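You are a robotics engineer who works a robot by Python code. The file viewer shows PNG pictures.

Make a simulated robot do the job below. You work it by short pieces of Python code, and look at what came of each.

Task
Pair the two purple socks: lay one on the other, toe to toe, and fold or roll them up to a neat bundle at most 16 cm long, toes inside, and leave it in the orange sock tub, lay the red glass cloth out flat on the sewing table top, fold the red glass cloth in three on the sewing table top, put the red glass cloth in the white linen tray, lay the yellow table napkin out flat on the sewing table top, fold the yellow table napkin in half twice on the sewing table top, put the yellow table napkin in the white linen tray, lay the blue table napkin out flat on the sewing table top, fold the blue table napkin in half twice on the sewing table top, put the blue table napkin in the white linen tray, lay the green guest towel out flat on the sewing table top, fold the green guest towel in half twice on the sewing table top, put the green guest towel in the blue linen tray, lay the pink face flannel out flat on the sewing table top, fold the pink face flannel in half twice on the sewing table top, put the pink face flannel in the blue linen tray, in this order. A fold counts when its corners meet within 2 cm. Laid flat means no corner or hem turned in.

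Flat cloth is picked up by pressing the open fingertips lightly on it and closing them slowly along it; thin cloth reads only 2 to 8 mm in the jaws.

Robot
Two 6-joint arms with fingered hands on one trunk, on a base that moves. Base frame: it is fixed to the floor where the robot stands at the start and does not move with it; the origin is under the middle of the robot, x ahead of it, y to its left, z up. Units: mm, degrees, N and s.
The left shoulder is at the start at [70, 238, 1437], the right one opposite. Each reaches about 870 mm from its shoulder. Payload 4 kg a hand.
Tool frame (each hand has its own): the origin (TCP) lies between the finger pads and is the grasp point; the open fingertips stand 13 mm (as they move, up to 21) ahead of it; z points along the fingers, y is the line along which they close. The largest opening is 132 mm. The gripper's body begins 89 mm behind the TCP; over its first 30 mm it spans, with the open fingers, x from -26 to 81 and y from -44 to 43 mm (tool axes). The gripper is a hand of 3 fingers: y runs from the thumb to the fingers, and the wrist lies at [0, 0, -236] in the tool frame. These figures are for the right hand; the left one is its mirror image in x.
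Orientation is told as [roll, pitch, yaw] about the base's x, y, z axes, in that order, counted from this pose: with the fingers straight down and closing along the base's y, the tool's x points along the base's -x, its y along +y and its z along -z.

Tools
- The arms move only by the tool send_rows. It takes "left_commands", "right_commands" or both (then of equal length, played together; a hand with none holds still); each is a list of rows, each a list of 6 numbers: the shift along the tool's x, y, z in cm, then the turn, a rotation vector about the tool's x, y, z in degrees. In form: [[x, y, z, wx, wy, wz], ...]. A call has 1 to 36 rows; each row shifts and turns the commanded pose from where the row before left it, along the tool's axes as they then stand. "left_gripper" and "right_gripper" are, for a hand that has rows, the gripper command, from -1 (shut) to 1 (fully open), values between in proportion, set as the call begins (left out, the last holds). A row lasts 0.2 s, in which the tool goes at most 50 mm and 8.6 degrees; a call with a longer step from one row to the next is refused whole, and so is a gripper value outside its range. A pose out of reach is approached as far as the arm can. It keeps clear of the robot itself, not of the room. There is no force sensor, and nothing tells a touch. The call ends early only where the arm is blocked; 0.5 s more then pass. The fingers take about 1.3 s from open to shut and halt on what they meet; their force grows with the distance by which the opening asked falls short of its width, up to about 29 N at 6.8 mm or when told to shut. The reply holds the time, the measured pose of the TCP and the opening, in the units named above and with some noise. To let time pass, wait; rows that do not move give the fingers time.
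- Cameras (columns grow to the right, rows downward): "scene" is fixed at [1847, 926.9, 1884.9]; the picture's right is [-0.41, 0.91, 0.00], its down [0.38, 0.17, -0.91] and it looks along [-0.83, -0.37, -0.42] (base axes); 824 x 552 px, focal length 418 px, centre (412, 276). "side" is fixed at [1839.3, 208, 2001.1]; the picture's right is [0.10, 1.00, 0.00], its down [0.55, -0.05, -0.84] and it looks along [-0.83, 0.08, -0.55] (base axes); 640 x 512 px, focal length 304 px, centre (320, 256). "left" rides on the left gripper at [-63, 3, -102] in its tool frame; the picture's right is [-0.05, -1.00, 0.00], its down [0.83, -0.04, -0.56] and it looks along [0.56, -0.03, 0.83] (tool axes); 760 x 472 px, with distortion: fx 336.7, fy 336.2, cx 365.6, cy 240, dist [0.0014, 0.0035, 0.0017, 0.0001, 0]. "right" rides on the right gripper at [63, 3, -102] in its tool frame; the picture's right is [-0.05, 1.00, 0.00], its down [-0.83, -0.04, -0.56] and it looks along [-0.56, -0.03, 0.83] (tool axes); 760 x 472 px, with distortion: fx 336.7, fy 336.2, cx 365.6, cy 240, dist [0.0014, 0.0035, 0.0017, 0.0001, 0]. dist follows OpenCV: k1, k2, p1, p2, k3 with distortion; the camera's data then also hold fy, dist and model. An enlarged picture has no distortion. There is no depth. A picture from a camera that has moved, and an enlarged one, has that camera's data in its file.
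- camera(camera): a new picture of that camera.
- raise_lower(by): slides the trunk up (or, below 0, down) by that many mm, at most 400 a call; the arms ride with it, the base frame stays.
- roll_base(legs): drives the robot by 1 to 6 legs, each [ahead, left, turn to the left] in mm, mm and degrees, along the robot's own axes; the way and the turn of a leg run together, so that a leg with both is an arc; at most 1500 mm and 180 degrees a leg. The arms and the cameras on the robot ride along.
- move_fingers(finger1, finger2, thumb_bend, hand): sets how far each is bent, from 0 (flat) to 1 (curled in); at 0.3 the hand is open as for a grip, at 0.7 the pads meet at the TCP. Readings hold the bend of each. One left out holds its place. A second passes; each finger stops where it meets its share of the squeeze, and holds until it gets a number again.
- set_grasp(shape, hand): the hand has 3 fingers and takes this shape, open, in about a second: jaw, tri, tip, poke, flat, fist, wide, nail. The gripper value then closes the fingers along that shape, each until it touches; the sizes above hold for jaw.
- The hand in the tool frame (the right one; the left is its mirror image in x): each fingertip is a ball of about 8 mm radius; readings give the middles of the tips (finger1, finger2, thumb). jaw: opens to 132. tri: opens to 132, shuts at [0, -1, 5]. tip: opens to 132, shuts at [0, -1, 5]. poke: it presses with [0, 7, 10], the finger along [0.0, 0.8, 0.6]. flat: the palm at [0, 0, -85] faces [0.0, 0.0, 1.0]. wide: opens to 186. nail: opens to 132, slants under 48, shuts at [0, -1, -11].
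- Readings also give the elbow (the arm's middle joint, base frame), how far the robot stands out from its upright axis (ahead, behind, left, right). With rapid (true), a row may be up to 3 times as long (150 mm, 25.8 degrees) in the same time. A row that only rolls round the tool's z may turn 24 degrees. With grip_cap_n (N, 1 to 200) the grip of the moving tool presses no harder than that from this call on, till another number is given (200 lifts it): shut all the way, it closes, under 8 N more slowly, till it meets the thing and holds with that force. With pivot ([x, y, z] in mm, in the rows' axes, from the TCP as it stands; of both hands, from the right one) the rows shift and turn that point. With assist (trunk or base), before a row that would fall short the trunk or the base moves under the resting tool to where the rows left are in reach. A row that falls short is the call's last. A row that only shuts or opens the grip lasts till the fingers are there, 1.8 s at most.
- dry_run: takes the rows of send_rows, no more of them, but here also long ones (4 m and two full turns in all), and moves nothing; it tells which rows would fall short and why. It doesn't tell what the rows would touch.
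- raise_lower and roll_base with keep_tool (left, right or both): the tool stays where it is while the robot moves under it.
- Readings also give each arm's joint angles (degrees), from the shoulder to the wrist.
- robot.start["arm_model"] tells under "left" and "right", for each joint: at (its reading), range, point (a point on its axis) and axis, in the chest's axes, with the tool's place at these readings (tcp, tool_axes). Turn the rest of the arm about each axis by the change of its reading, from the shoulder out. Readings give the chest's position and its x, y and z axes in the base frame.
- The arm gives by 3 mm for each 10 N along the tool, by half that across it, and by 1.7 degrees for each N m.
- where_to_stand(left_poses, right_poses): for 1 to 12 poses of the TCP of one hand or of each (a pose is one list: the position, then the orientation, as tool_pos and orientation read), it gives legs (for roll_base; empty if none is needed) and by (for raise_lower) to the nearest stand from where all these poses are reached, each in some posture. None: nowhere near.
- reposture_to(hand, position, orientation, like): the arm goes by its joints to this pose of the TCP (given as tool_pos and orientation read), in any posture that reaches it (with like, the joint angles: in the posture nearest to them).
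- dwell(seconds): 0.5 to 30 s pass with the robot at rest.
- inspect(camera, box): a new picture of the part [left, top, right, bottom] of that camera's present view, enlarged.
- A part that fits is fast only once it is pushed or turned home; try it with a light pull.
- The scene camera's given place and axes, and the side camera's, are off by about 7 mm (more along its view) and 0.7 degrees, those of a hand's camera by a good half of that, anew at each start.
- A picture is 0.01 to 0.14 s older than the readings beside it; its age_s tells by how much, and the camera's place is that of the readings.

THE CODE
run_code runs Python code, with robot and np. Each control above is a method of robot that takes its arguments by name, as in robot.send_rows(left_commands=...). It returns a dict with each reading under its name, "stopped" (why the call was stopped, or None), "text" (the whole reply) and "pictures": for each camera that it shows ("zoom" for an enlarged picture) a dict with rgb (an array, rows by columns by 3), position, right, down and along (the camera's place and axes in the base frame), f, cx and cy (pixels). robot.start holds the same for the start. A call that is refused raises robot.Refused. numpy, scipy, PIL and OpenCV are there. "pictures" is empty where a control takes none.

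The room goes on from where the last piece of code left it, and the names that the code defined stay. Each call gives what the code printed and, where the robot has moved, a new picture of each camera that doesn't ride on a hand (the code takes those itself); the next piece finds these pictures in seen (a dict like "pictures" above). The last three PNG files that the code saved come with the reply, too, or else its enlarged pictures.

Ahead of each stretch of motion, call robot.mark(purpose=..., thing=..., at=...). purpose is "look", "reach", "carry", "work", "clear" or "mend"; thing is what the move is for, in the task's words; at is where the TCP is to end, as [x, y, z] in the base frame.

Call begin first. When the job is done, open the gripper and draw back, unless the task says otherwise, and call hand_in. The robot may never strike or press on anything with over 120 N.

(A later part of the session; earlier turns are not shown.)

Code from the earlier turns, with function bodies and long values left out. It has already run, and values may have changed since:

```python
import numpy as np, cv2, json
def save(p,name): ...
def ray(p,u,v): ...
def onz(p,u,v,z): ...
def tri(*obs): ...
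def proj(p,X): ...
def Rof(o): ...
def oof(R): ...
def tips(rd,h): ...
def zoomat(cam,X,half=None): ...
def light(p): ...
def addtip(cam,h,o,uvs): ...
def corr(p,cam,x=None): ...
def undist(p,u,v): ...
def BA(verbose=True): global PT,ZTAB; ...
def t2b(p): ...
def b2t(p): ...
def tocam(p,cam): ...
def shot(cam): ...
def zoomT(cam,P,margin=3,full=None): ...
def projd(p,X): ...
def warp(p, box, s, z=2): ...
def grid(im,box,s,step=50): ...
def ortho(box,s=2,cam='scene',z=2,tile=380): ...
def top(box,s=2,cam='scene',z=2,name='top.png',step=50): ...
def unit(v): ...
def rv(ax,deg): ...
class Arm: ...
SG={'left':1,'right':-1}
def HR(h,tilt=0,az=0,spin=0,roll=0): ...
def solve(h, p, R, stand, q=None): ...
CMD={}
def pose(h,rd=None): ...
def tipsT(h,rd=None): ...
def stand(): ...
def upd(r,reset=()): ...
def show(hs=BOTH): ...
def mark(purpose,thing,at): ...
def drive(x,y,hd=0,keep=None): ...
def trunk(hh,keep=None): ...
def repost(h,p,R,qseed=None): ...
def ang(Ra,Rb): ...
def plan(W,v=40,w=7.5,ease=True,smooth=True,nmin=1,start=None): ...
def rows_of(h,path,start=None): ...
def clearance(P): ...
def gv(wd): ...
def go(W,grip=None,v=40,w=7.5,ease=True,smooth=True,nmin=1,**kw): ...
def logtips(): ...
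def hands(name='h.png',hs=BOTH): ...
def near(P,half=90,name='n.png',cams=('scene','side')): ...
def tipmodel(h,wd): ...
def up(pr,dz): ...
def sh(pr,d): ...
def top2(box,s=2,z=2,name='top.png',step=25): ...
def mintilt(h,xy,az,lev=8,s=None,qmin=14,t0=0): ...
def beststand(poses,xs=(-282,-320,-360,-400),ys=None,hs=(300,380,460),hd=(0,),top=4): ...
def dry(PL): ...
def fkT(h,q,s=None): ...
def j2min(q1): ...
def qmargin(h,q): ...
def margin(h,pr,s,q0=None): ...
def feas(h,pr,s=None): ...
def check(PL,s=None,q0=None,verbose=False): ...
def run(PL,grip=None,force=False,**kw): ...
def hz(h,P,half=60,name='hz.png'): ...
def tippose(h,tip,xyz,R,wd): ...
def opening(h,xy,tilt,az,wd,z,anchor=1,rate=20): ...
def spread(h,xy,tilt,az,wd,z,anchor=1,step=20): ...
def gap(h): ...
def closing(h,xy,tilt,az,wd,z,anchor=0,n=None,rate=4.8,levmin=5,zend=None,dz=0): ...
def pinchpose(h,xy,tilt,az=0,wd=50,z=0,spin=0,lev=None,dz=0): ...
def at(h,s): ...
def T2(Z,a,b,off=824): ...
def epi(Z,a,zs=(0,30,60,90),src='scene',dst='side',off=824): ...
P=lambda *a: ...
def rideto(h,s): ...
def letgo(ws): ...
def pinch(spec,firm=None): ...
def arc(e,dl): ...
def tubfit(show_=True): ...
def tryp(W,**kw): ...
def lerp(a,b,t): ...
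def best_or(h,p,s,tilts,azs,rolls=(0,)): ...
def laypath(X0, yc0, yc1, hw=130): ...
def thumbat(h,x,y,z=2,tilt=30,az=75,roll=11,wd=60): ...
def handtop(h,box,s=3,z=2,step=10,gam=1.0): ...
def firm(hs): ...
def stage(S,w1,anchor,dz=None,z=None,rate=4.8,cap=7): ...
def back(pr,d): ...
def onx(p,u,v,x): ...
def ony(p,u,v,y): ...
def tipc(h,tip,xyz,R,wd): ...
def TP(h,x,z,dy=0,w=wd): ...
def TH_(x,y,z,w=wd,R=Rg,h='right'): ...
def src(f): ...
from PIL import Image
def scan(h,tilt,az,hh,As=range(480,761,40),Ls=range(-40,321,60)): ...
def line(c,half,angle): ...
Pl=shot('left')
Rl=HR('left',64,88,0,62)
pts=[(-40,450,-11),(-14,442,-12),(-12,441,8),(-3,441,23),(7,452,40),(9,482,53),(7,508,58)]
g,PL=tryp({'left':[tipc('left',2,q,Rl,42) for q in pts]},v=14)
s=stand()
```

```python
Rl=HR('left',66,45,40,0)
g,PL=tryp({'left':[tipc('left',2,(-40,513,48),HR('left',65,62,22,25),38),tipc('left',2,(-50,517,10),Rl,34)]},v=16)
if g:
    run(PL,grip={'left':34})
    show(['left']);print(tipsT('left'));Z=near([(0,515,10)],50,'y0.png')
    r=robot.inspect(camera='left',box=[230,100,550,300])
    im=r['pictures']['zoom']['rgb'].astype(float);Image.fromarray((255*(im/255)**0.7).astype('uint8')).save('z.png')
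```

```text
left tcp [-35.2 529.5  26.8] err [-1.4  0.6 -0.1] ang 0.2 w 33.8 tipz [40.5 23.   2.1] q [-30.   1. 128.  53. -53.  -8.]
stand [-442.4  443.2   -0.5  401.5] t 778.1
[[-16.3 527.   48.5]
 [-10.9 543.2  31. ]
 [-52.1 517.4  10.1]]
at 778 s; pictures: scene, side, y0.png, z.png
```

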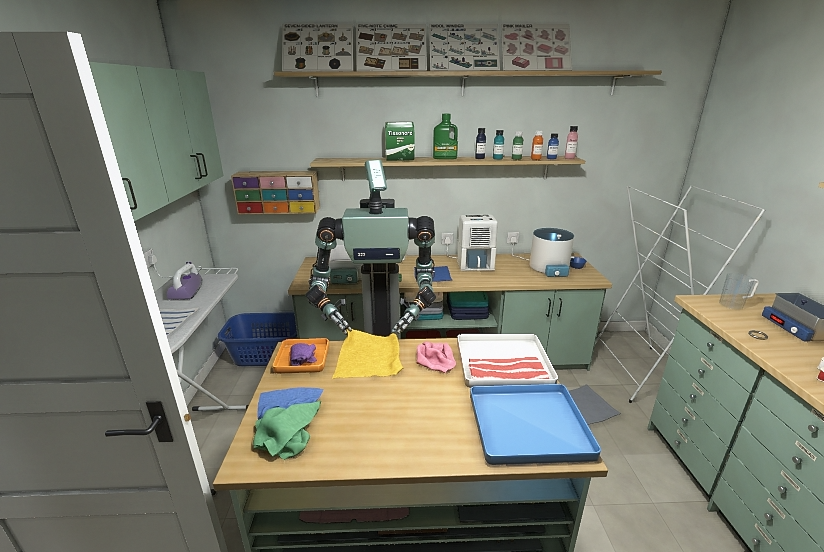

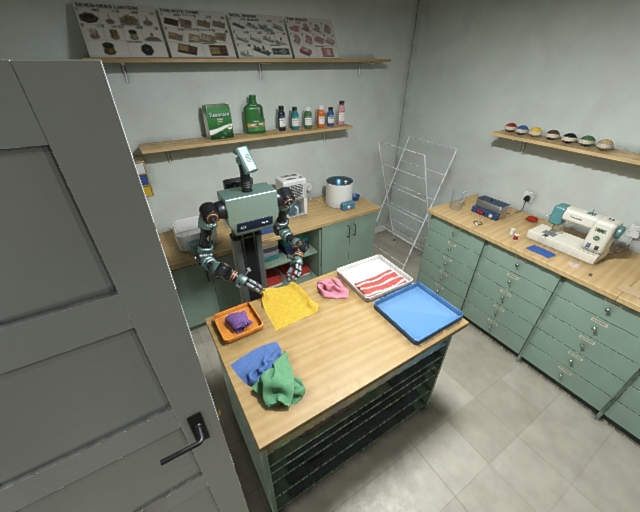

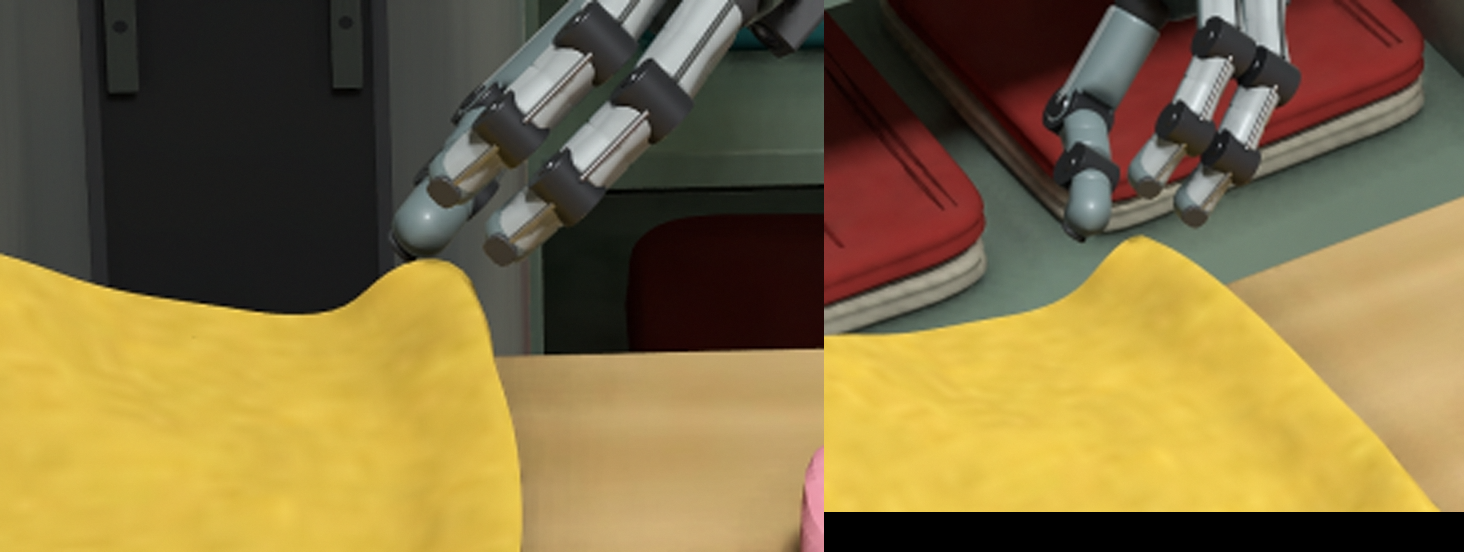

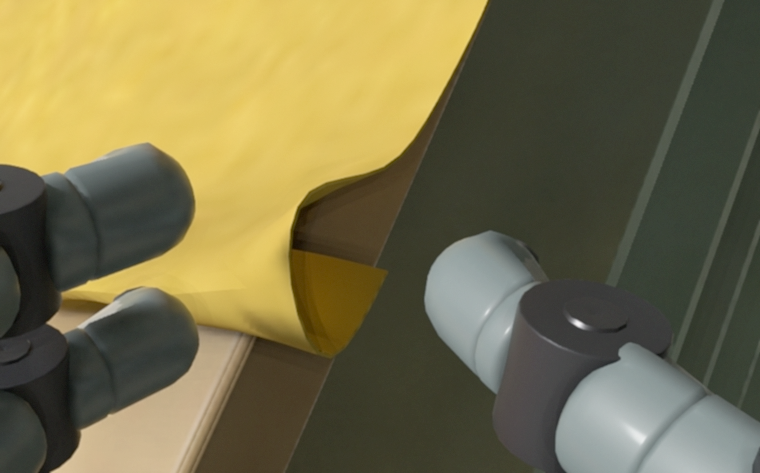

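```python
Pz=tocam(r['pictures']['zoom']) if 'tocam' in globals() else None
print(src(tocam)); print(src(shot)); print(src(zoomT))
```

```text
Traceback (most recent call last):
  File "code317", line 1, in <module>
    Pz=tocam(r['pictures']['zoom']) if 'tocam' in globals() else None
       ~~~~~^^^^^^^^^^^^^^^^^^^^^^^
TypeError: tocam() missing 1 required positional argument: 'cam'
at 778 s; pictures: none, as the robot has not moved
```

```python
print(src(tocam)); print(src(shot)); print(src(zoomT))
Pz=tocam(r['pictures']['zoom'],'left')
print('corner',tri((Pz,387,271),(Pl,433,390)))
hemL=np.array([(480,10),(420,130),(390,165),(310,190),(295,210),(291,250),(295,300),(308,340),(332,358),(360,320),(387,271)],float)
tt=np.linspace(0,len(hemL)-1,300);HL=np.stack([np.interp(tt,range(len(hemL)),hemL[:,j]) for j in range(2)],1)
for u,v in [(310,314),(350,300),(385,272),(425,259),(460,270),(482,305)]:
    print((u,v),min((tri((Z['scene'],u,v),(Pz,a,b)) for a,b in HL[:240]),key=lambda r:r[1][0]))
```

```text
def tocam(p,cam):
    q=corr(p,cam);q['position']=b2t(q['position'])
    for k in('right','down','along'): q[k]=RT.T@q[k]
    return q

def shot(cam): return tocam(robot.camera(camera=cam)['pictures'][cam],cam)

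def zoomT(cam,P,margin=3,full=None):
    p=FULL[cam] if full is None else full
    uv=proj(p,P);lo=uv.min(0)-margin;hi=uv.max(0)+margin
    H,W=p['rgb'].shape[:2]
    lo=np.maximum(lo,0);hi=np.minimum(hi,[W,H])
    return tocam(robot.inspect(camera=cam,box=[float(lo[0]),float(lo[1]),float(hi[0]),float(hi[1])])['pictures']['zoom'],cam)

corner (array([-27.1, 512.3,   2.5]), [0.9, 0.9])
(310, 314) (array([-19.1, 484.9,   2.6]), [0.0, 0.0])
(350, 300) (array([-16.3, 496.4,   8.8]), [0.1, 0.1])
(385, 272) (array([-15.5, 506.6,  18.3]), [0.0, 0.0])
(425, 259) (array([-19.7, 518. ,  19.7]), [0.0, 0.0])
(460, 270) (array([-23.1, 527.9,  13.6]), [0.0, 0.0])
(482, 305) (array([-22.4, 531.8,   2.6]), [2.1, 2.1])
at 778 s; pictures: none, as the robot has not moved
```

```python
g,PL=tryp({'left':[tipc('left',2,q,Rl,34) for q in [(-28,513,11.5),(-12,513,11),(0,515,12.5)]]},v=9)
run(PL)
r=robot.inspect(camera='left',box=[230,100,550,300])
im=r['pictures']['zoom']['rgb'].astype(float);Image.fromarray((255*(im/255)**0.7).astype('uint8')).save('z.png')
print(tipsT('left'));Z=near([(0,515,10)],50,'y0.png')
```

```text
[[ 33.9 525.3  51.5]
 [ 39.3 541.6  34.1]
 [ -2.  515.9  13.2]]
at 780 s; pictures: scene, side, z.png, y0.png
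```

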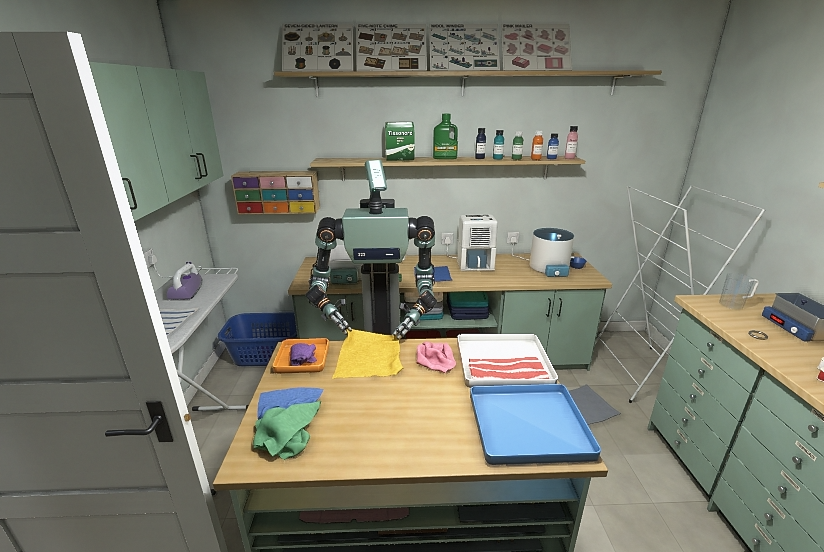

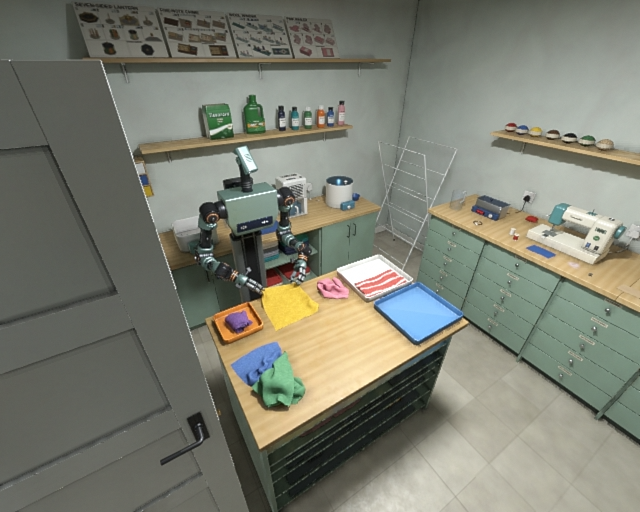

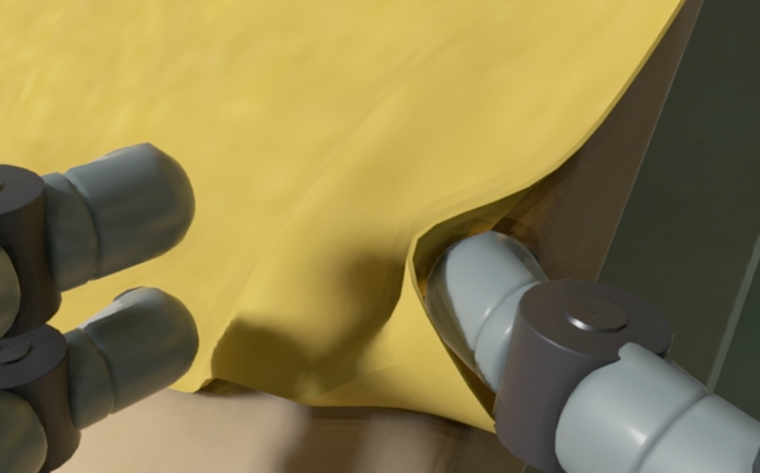

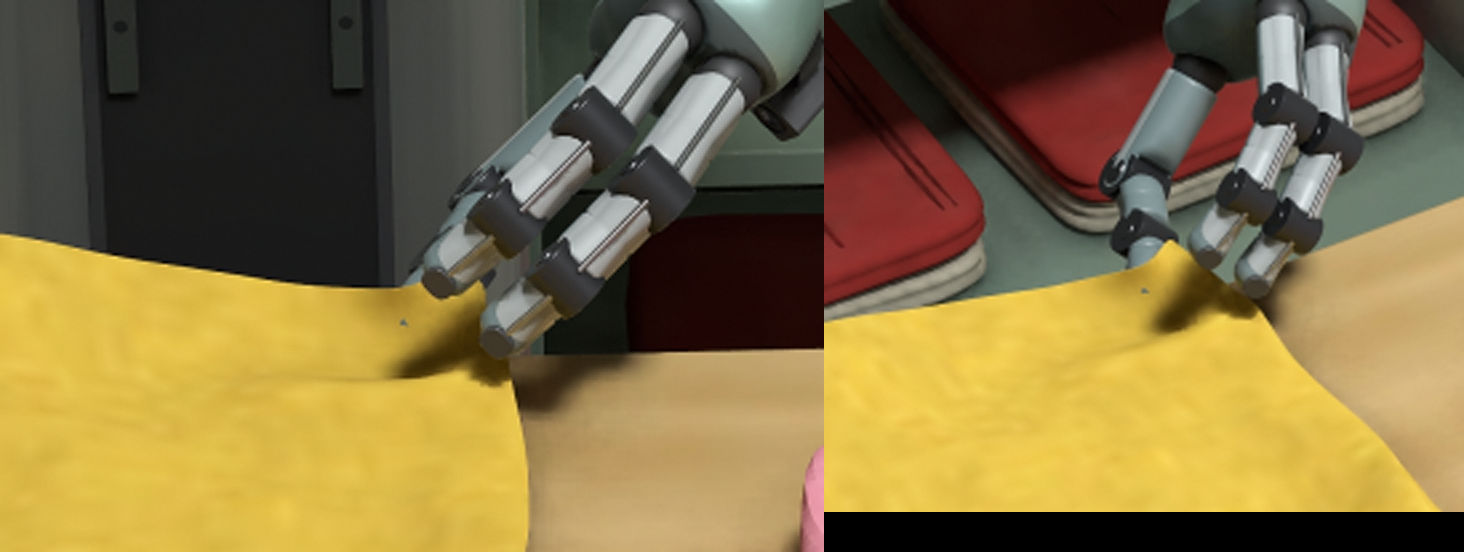

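```python
L=[tipc('left',2,(0+i*0.5,516,13+i*1.2),Rl,w) for i,w in enumerate((27,20,13,6,2,2))]
run({'left':L},grip={'left':0},grip_cap_n=12)
firm(['left'])
p,R=CMD['left']
g,PL=tryp({'left':[(np.array([14,530,62]),HR('left',55,70,15,25))]},v=14)
if g: run(PL)
show(['left']);print(gap('left'))
Z=near([(30,510,40)],90,'y0.png');hands(name='h.png',hs=('left',))
```

```text
gaps {'left': array([10.7,  8.7])}
left tcp [ 13.4 530.7  62.5] err [-0.6  0.7  0.5] ang 0.3 w 0.0 tipz [61.3 46.4 50. ] q [-12.   5. 126.  48. -73.  -1.]
stand [-441.9  443.5   -0.4  401.5] t 783.8
[8.3 7.7]
at 784 s; pictures: scene, side, y0.png, h.png
```

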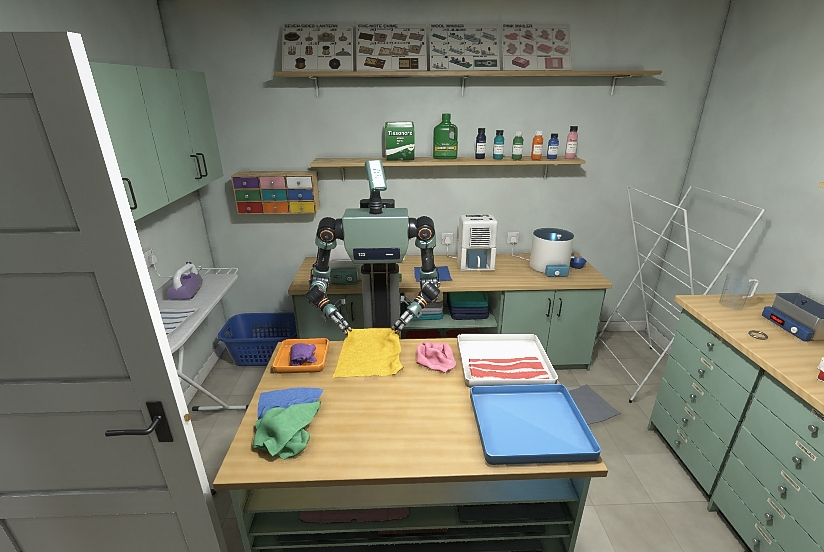

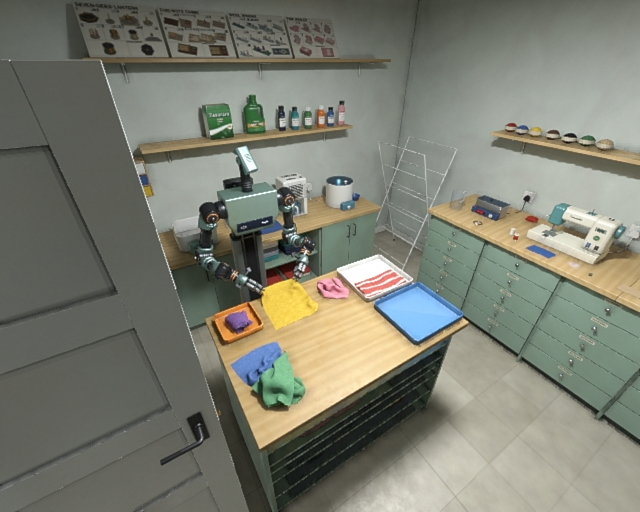

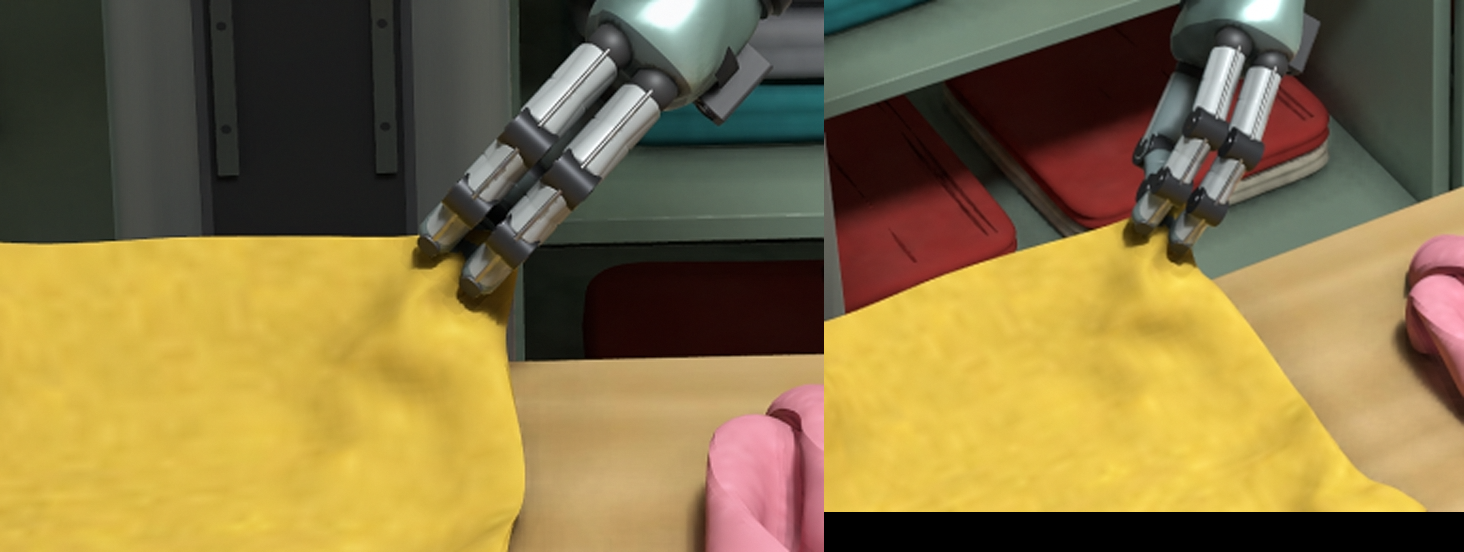

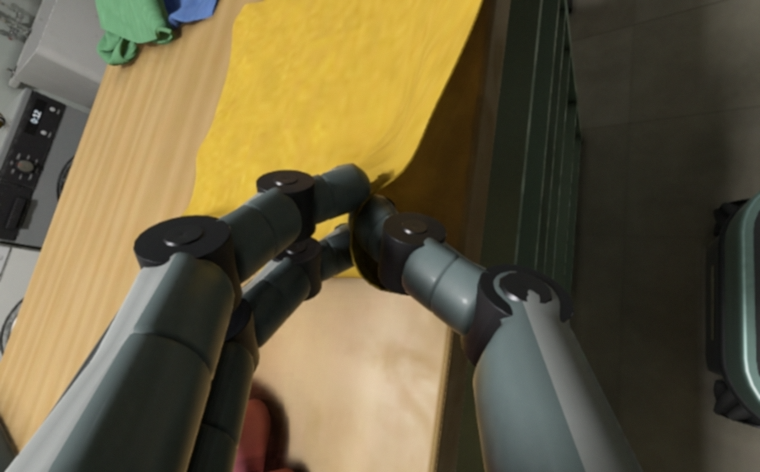

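```python
show();print(gap('left'),gap('right'));print(CMD['left'][0],CMD['right'][0])
s=stand()
for t,az,r_ in [(45,88,10),(45,100,15),(45,110,25),(50,100,30),(40,110,35),(45,120,35)]:
    print((t,az,r_),[int(margin('left',(np.array([x,532,z]),HR('left',t,az,0,r_)),s)) for x,z in [(150,200),(250,300),(300,300)]])
```

```text
left tcp [ 13.4 530.7  62.5] err [-0.6  0.7  0.5] ang 0.3 w 0.0 tipz [61.3 46.4 50. ] q [-12.   5. 126.  48. -73.  -1.]
right tcp [ 15.6 315.8  60.4] err [-0.4 -0.2  0.4] ang 0.2 w 0.0 tipz [57.  46.1 47.9] q [-16.  14. 126.  53. -60. -13.]
stand [-441.9  443.5   -0.4  401.5] t 783.8
[8.3 7.7] [5.8 4.1]
[ 14. 530.  62.] [ 16. 316.  60.]
(45, 88, 10) [4, 9, -2]
(45, 100, 15) [3, 8, -19]
(45, 110, 25) [4, 9, -21]
(50, 100, 30) [14, 14, 9]
(40, 110, 35) [10, 12, 11]
(45, 120, 35) [5, 10, -47]
at 784 s; pictures: none, as the robot has not moved
```

```python
mark('mend','yellow table napkin',(290,424,312))
W={'left':[],'right':[]}
for x,z,Ll,Rr in [(70,150,(52,88,5,32),(44,82,0,40)),(165,255,(48,98,0,32),(45,78,0,28)),(290,314,(44,104,0,32),(45,75,0,15))]:
    W['left'].append(((x,532,z),HR('left',*Ll)));W['right'].append(((x,318,z),HR('right',*Rr)))
g,PL=tryp(W,v=28,w=7.5)
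check(PL,verbose=True)
if g:
    run(PL);show();print(gap('left'),gap('right'))
    Z=near([(295,435,180)],190,'y0.png');hands(name='h.png')
```

```text
left rows 15 ikerr 0.0 clear 164 maxdq 14 min|q5| 76 margins [ 58.  16.  19. 103.  12. 157.] q [ 76.   4.  39.  52. -96. -15.]
right rows 15 ikerr 0.0 clear 167 maxdq 12 min|q5| 63 margins [ 53.  20.  16. 112.  12. 146.] q [ 69.   4.  57.  43. -98.  22.]
left tcp [289.  534.4 314.3] err [-1.   2.4  0.3] ang 0.1 w 0.0 tipz [313.6 297.6 302. ] q [ 73.   4.  45.  53. -98. -13.]
right tcp [288.3 320.2 314.3] err [-1.7  2.2  0.3] ang 0.2 w 0.0 tipz [311.3 295.7 302.3] q [ 68.   3.  60.  43. -99.  23.]
stand [-437.6  443.6   -0.5  402.3] t 788.1
[8.4 6.5] [5.8 4.1]
at 789 s; pictures: scene, side, y0.png, h.png
```

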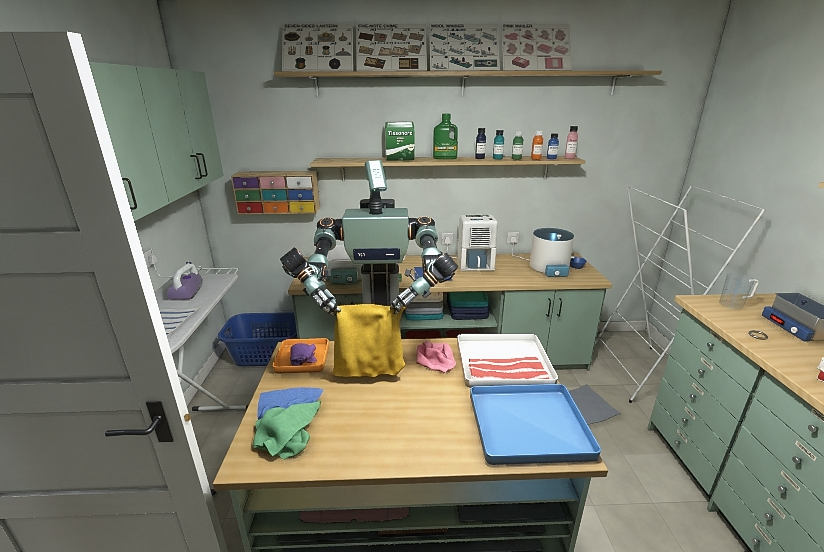

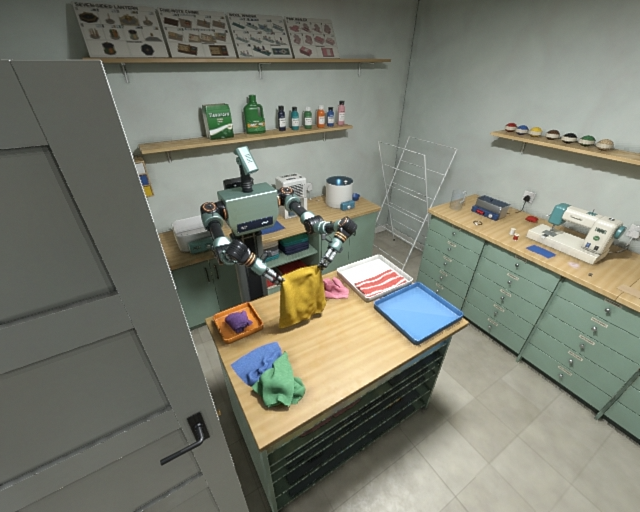

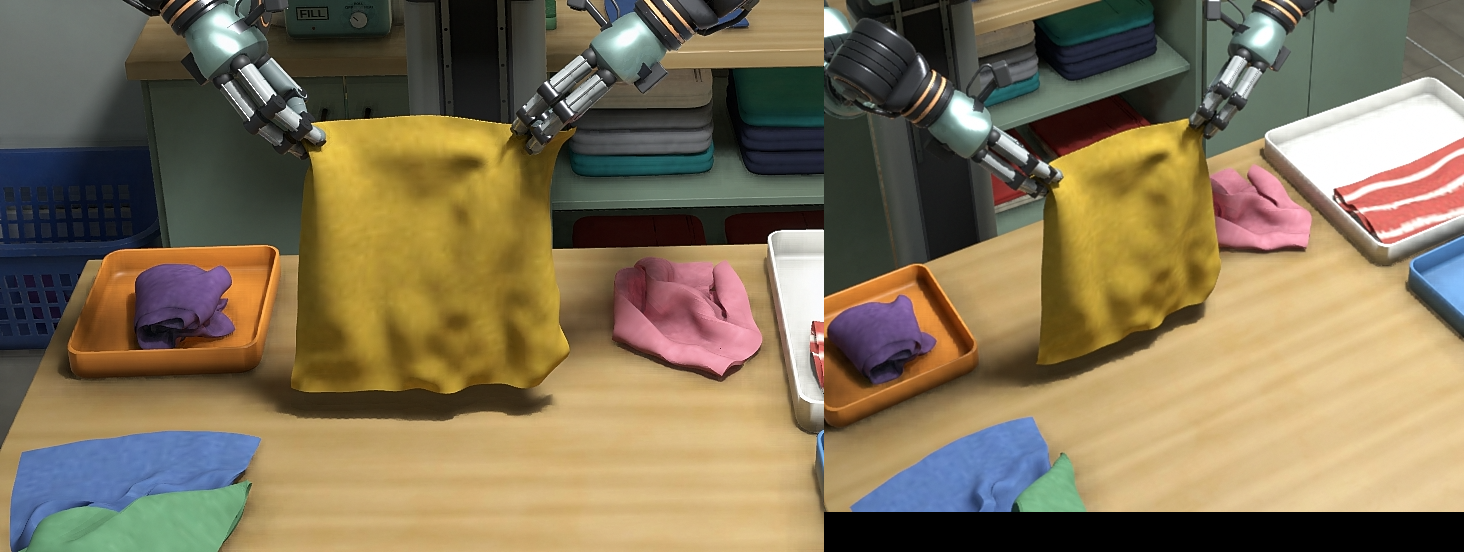

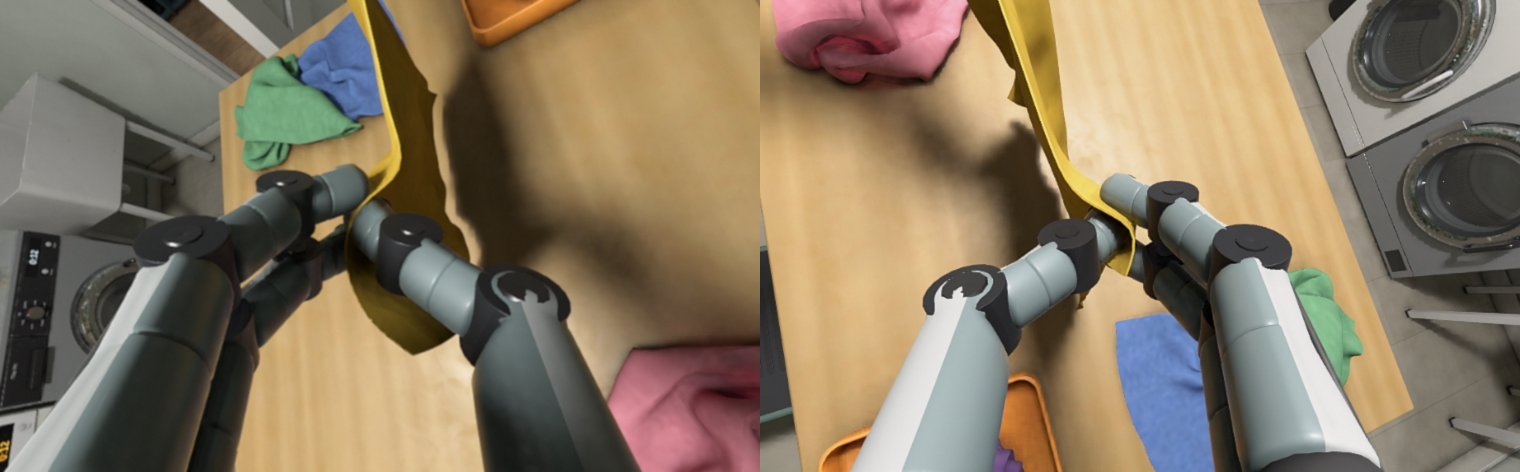

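```python
Z=near([(290,550,70)],55,'y0.png')
r=robot.inspect(camera='right',box=[200,30,340,140])
im=r['pictures']['zoom']['rgb'].astype(float);Image.fromarray((255*(im/255)**0.6).astype('uint8')).save('z.png')
r=robot.inspect(camera='left',box=[380,130,540,290])
im=r['pictures']['zoom']['rgb'].astype(float);Image.fromarray((255*(im/255)**0.6).astype('uint8')).save('z2.png')
```

```text
at 793 s; pictures: y0.png, z.png, z2.png
```

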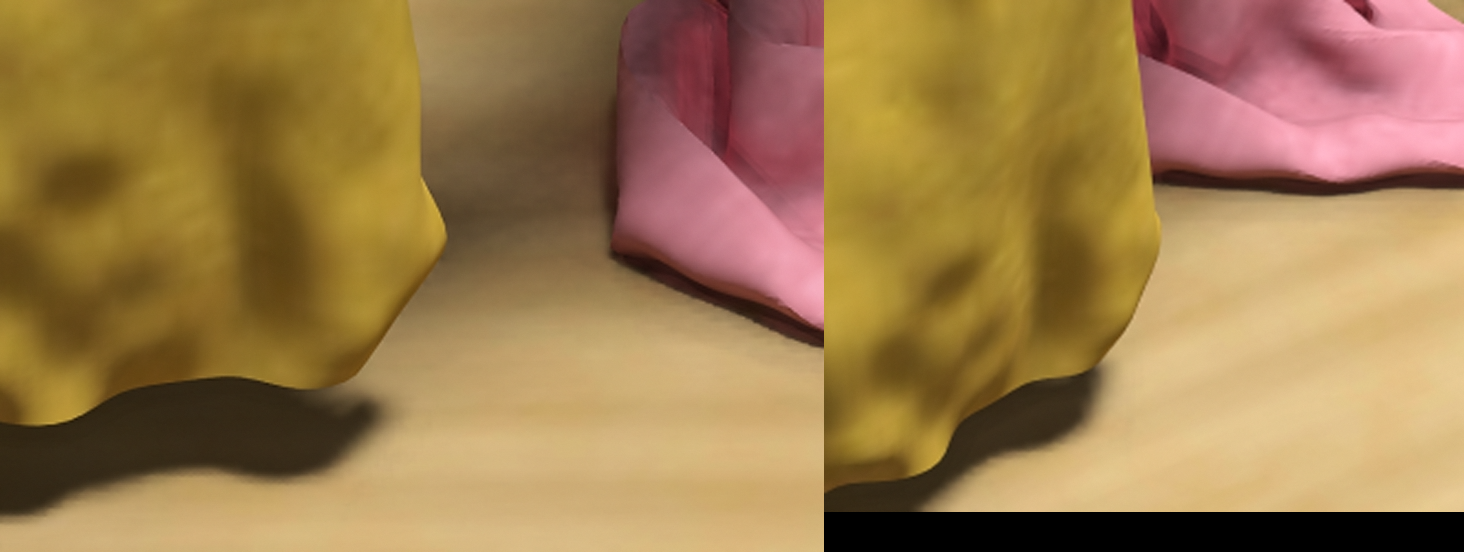

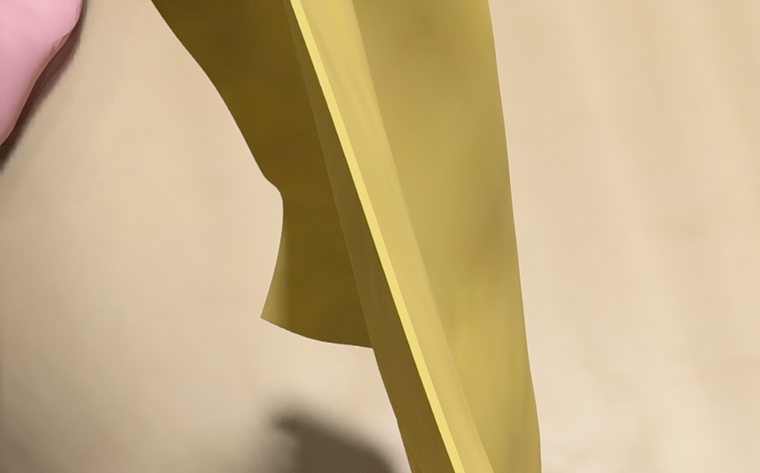

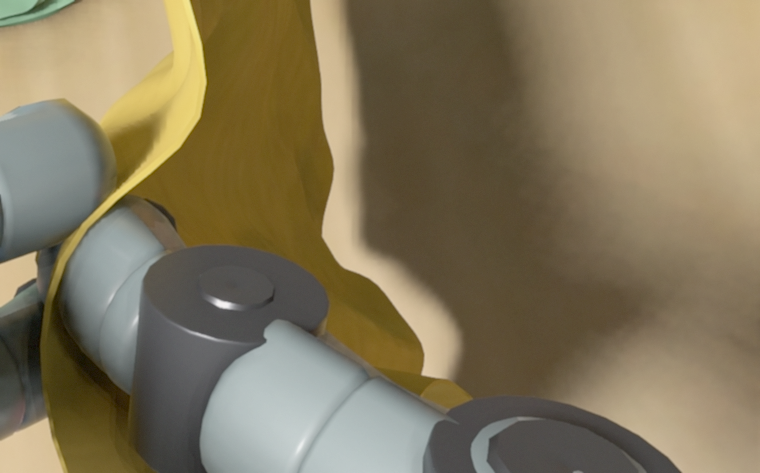

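```python
W={'left':[],'right':[]}
for x,z,Ll,Rr in [(150,322,(52,92,0,22),(52,78,0,15)),(40,305,(58,80,0,10),(58,78,0,8)),(28,278,(60,76,-4,0),(60,76,-4,0)),(52,252,(60,74,-10,0),(60,74,-10,0)),(110,198,(58,72,-20,0),(58,72,-20,0)),(190,120,(56,70,-30,0),(56,70,-30,0)),(268,54,(55,68,-38,0),(55,68,-38,0)),(308,30,(55,66,-42,0),(55,66,-42,0))]:
    W['left'].append(((x,532,z),HR('left',*Ll)));W['right'].append(((x,319,z),HR('right',*Rr)))
g,PL=tryp(W,v=[30,22,12,18,22,22,22,18],w=7.5)
check(PL,verbose=True);print(g,len(PL['left']))
p,R=PL['right'][-1];print(p+tipmodel('right',0)@R.T, p+R@np.array([-26,44,-100]))
```

```text
left rows 32 ikerr 10.6 clear 114 maxdq 19 min|q5| 65 margins [ 90.  19.   7.  85.   6. 104.] q [ 59.   3.  18.  58. -65.  44.]
right rows 32 ikerr 13.7 clear 116 maxdq 29 min|q5| 63 margins [ 90.  23.  -8.  78.   7. 106.] q [ 67.   5.   2.  61. -63.  35.]
left hand would fall short: row 32 (row 32: the arm is stretched; short by 5.0 mm and 0.0 degrees; the last pose is in reach with the trunk moved by -50.0 mm; with assist the robot looks for a place from which the rows are in reach)
right hand would fall short
left rows 32 ikerr 10.6 clear 114 maxdq 19 min|q5| 65 margins [ 90.  19.   7.  85.   6. 104.] q [ 59.   3.  18.  58. -65.  44.]
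right rows 32 ikerr 13.7 clear 116 maxdq 29 min|q5| 63 margins [ 90.  23.  -8.  78.   7. 106.] q [ 67.   5.   2.  61. -63.  35.]
False 32
[[323.3 319.   30. ]
 [304.5 316.2  15.4]
 [304.7 327.9  32.6]] [277.3 212.4  47.4]
at 795 s; pictures: scene, side
```

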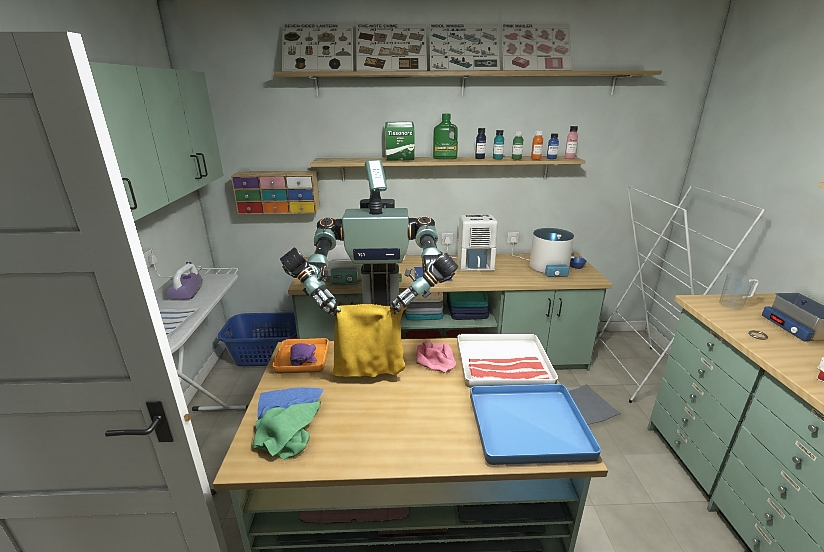

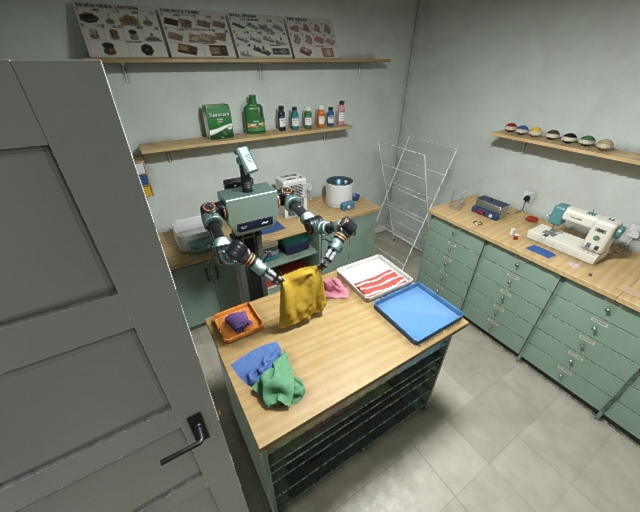

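```python
W={'left':[],'right':[]}
for x,z,Ll,Rr in [(150,322,(52,92,0,22),(52,78,0,15)),(40,305,(58,80,0,10),(58,78,0,8)),(26,278,(60,76,-4,0),(60,76,-4,0)),(50,252,(60,72,-10,0),(60,72,-10,0)),(108,198,(57,66,-20,0),(57,66,-20,0)),(186,120,(54,58,-32,0),(54,58,-32,0)),(262,54,(51,51,-42,0),(51,51,-42,0)),(302,30,(50,48,-48,0),(50,48,-48,0))]:
    W['left'].append(((x,534,z),HR('left',*Ll)));W['right'].append(((x,321,z),HR('right',*Rr)))
g,PL=tryp(W,v=[30,22,12,18,22,22,22,18],w=7.5)
check(PL,verbose=True);print(g,len(PL['left']))
p,R=PL['right'][-1];print(p+tipmodel('right',0)@R.T, p+R@np.array([-26,44,-100]),p+R@np.array([-55,0,-130]))
if g:
    run(PL);show();Z=near([(170,435,20)],170,'y0.png');top2((-20,380,250,650),s=1.8,z=3,name='top.png')
```

```text
left rows 32 ikerr 0.0 clear 122 maxdq 13 min|q5| 63 margins [89. 14. 20. 84.  6. 89.] q [ 41.  -1.  54.  39. -63.  83.]
right rows 32 ikerr 0.0 clear 124 maxdq 10 min|q5| 64 margins [89. 17. 22. 78.  7. 92.] q [ 42.   1.  53.  41. -64.  80.]
True 32
[[316.1 315.4  28.3]
 [296.  319.6  16. ]
 [302.5 330.6  32.5]] [236.7 233.4  55.9] [189.2 256.8  85.4]
left tcp [299.5 531.4  31.6] err [-2.5 -2.6  1.6] ang 0.5 w 0.0 tipz [20.6 12.  22.1] q [ 40.  -1.  57.  38. -64.  84.]
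right tcp [299.4 323.3  30.5] err [-2.6  2.3  0.5] ang 0.5 w 0.0 tipz [24.2 13.8 21.3] q [ 42.   1.  54.  41. -65.  81.]
stand [-438.2  444.    -0.5  402.1] t 805.0
at 806 s; pictures: scene, side, y0.png, top.png
```

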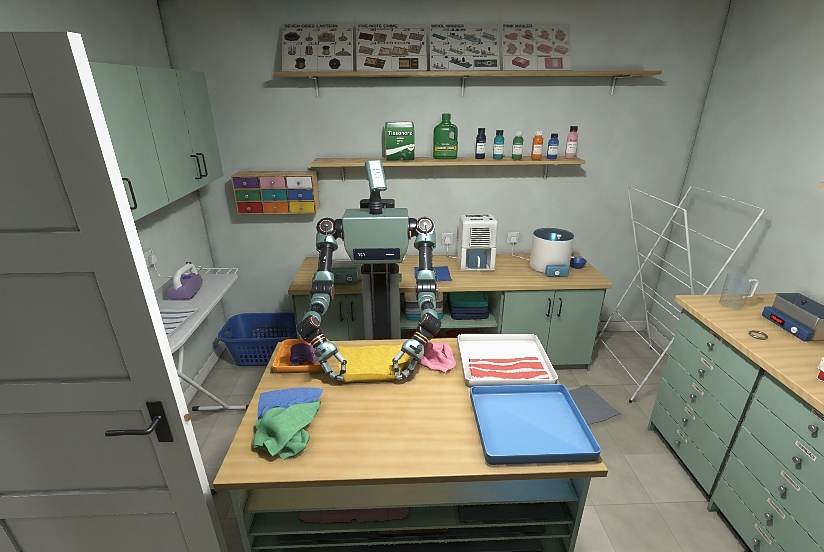

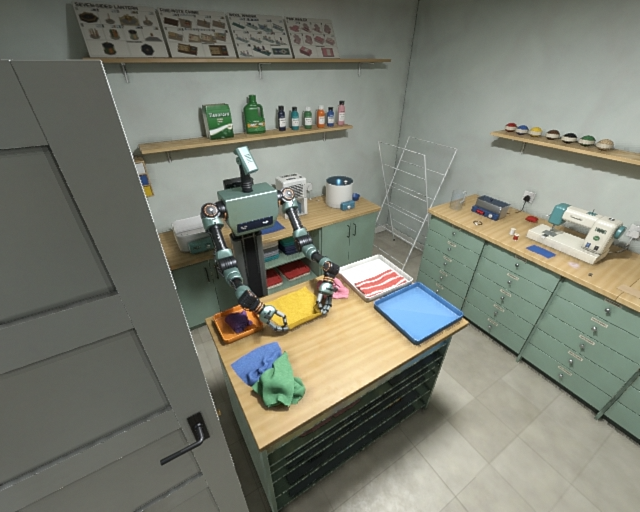

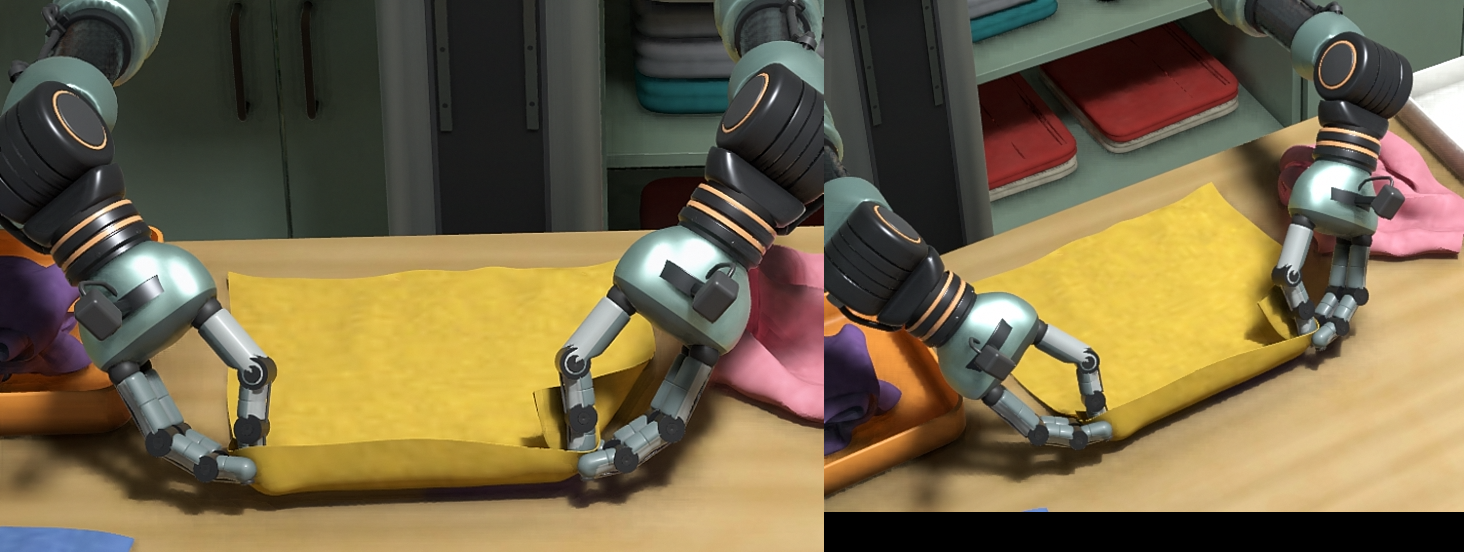

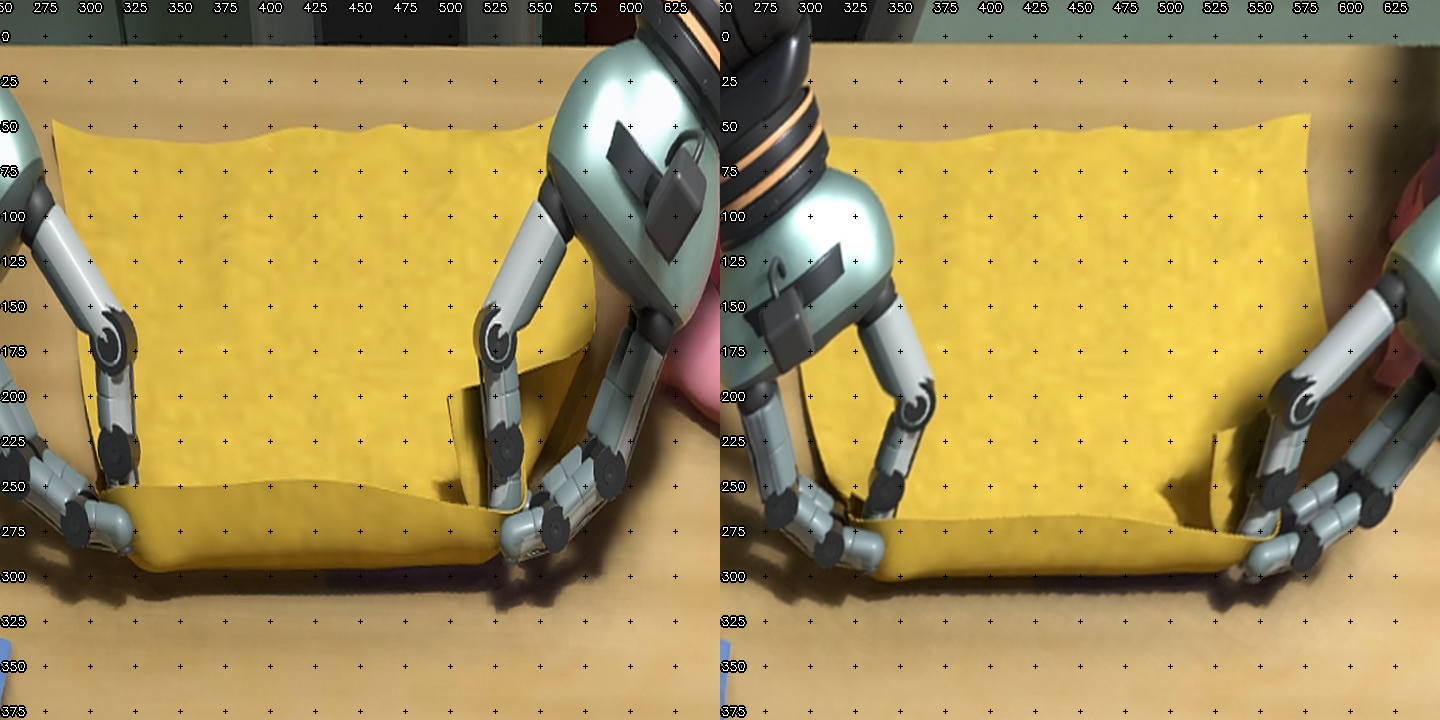

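```python
mark('clear','yellow table napkin',(310,435,90))
W={}
for h in ('left','right'):
    t=CMD[h][0]+CMD[h][1]@tipmodel(h,0)[2];s_=SG[h]
    W[h]=[tipc(h,2,t+np.array([0,0,2]),HR(h,50,48,-36,0),18),tipc(h,2,t+np.array([2,3*s_,3]),HR(h,50,46,-22,0),40),tipc(h,2,t+np.array([6,8*s_,2]),HR(h,50,44,-12,0),50)]
g,PL=tryp(W,v=12,w=7.5,nmin=5)
print([ (PL['right'][i][0]+tipmodel('right',min(50,20*(i+1)))@PL['right'][i][1].T)[:,2].min().round() for i in range(len(PL['right']))])
if g:
    run(PL,grip={'left':50,'right':50},grip_cap_n=200)
    show();Z=near([(290,435,20)],150,'y0.png')
```

```text
[np.float64(10.0), np.float64(5.0), np.float64(5.0), np.float64(8.0), np.float64(12.0), np.float64(14.0)]
left tcp [323.5 565.   32.5] err [-2.5  3.3  0.8] ang 0.1 w 49.8 tipz [25.3  6.8 26.9] q [ 44.   2.  50.  39. -60.  48.]
right tcp [324.6 292.2  32.5] err [-1.5 -1.1  0.8] ang 0.3 w 50.9 tipz [25.6  7.3 26.4] q [ 46.   3.  47.  42. -60.  45.]
stand [-437.9  444.    -0.5  402.1] t 807.5
at 808 s; pictures: scene, side, y0.png
```

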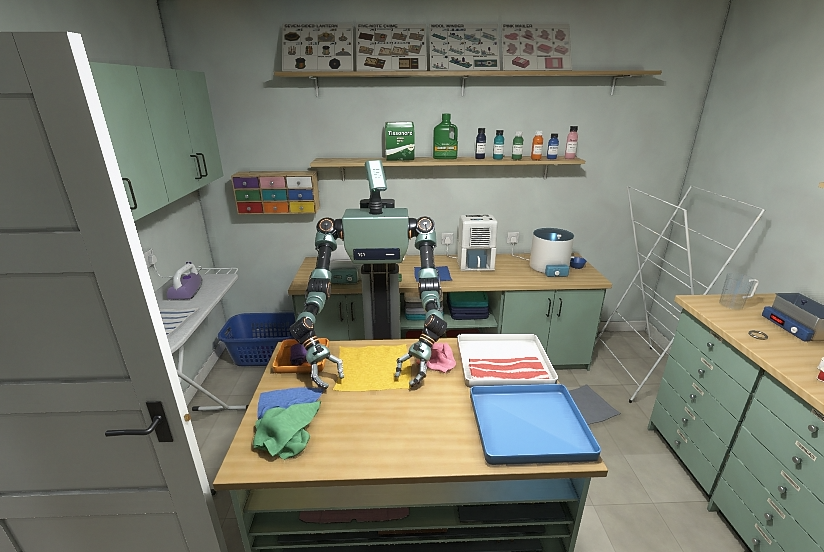

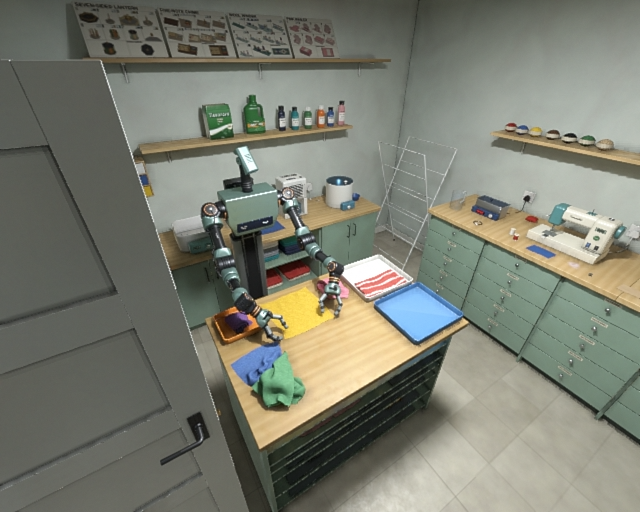

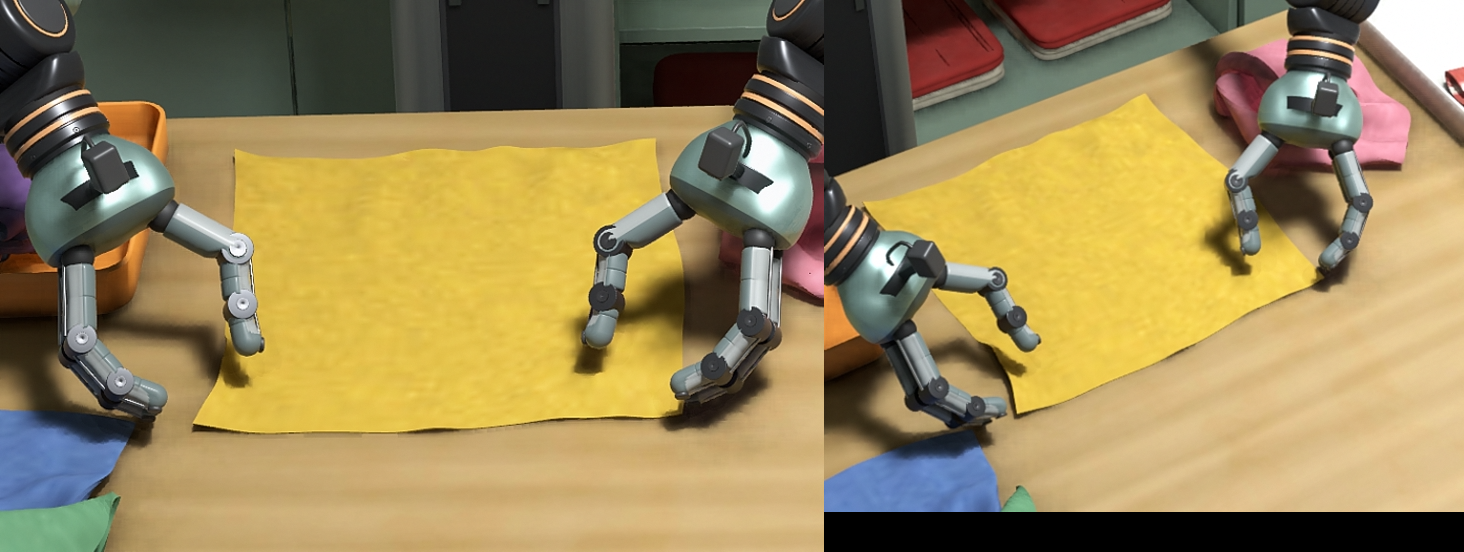

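```python
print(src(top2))
top2((20,380,250,610),s=2,z=2,name='top.png')
```

```text
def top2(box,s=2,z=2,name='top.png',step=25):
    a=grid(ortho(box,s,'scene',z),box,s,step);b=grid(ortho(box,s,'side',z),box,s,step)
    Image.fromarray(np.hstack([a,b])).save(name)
at 808 s; pictures: top.png
```

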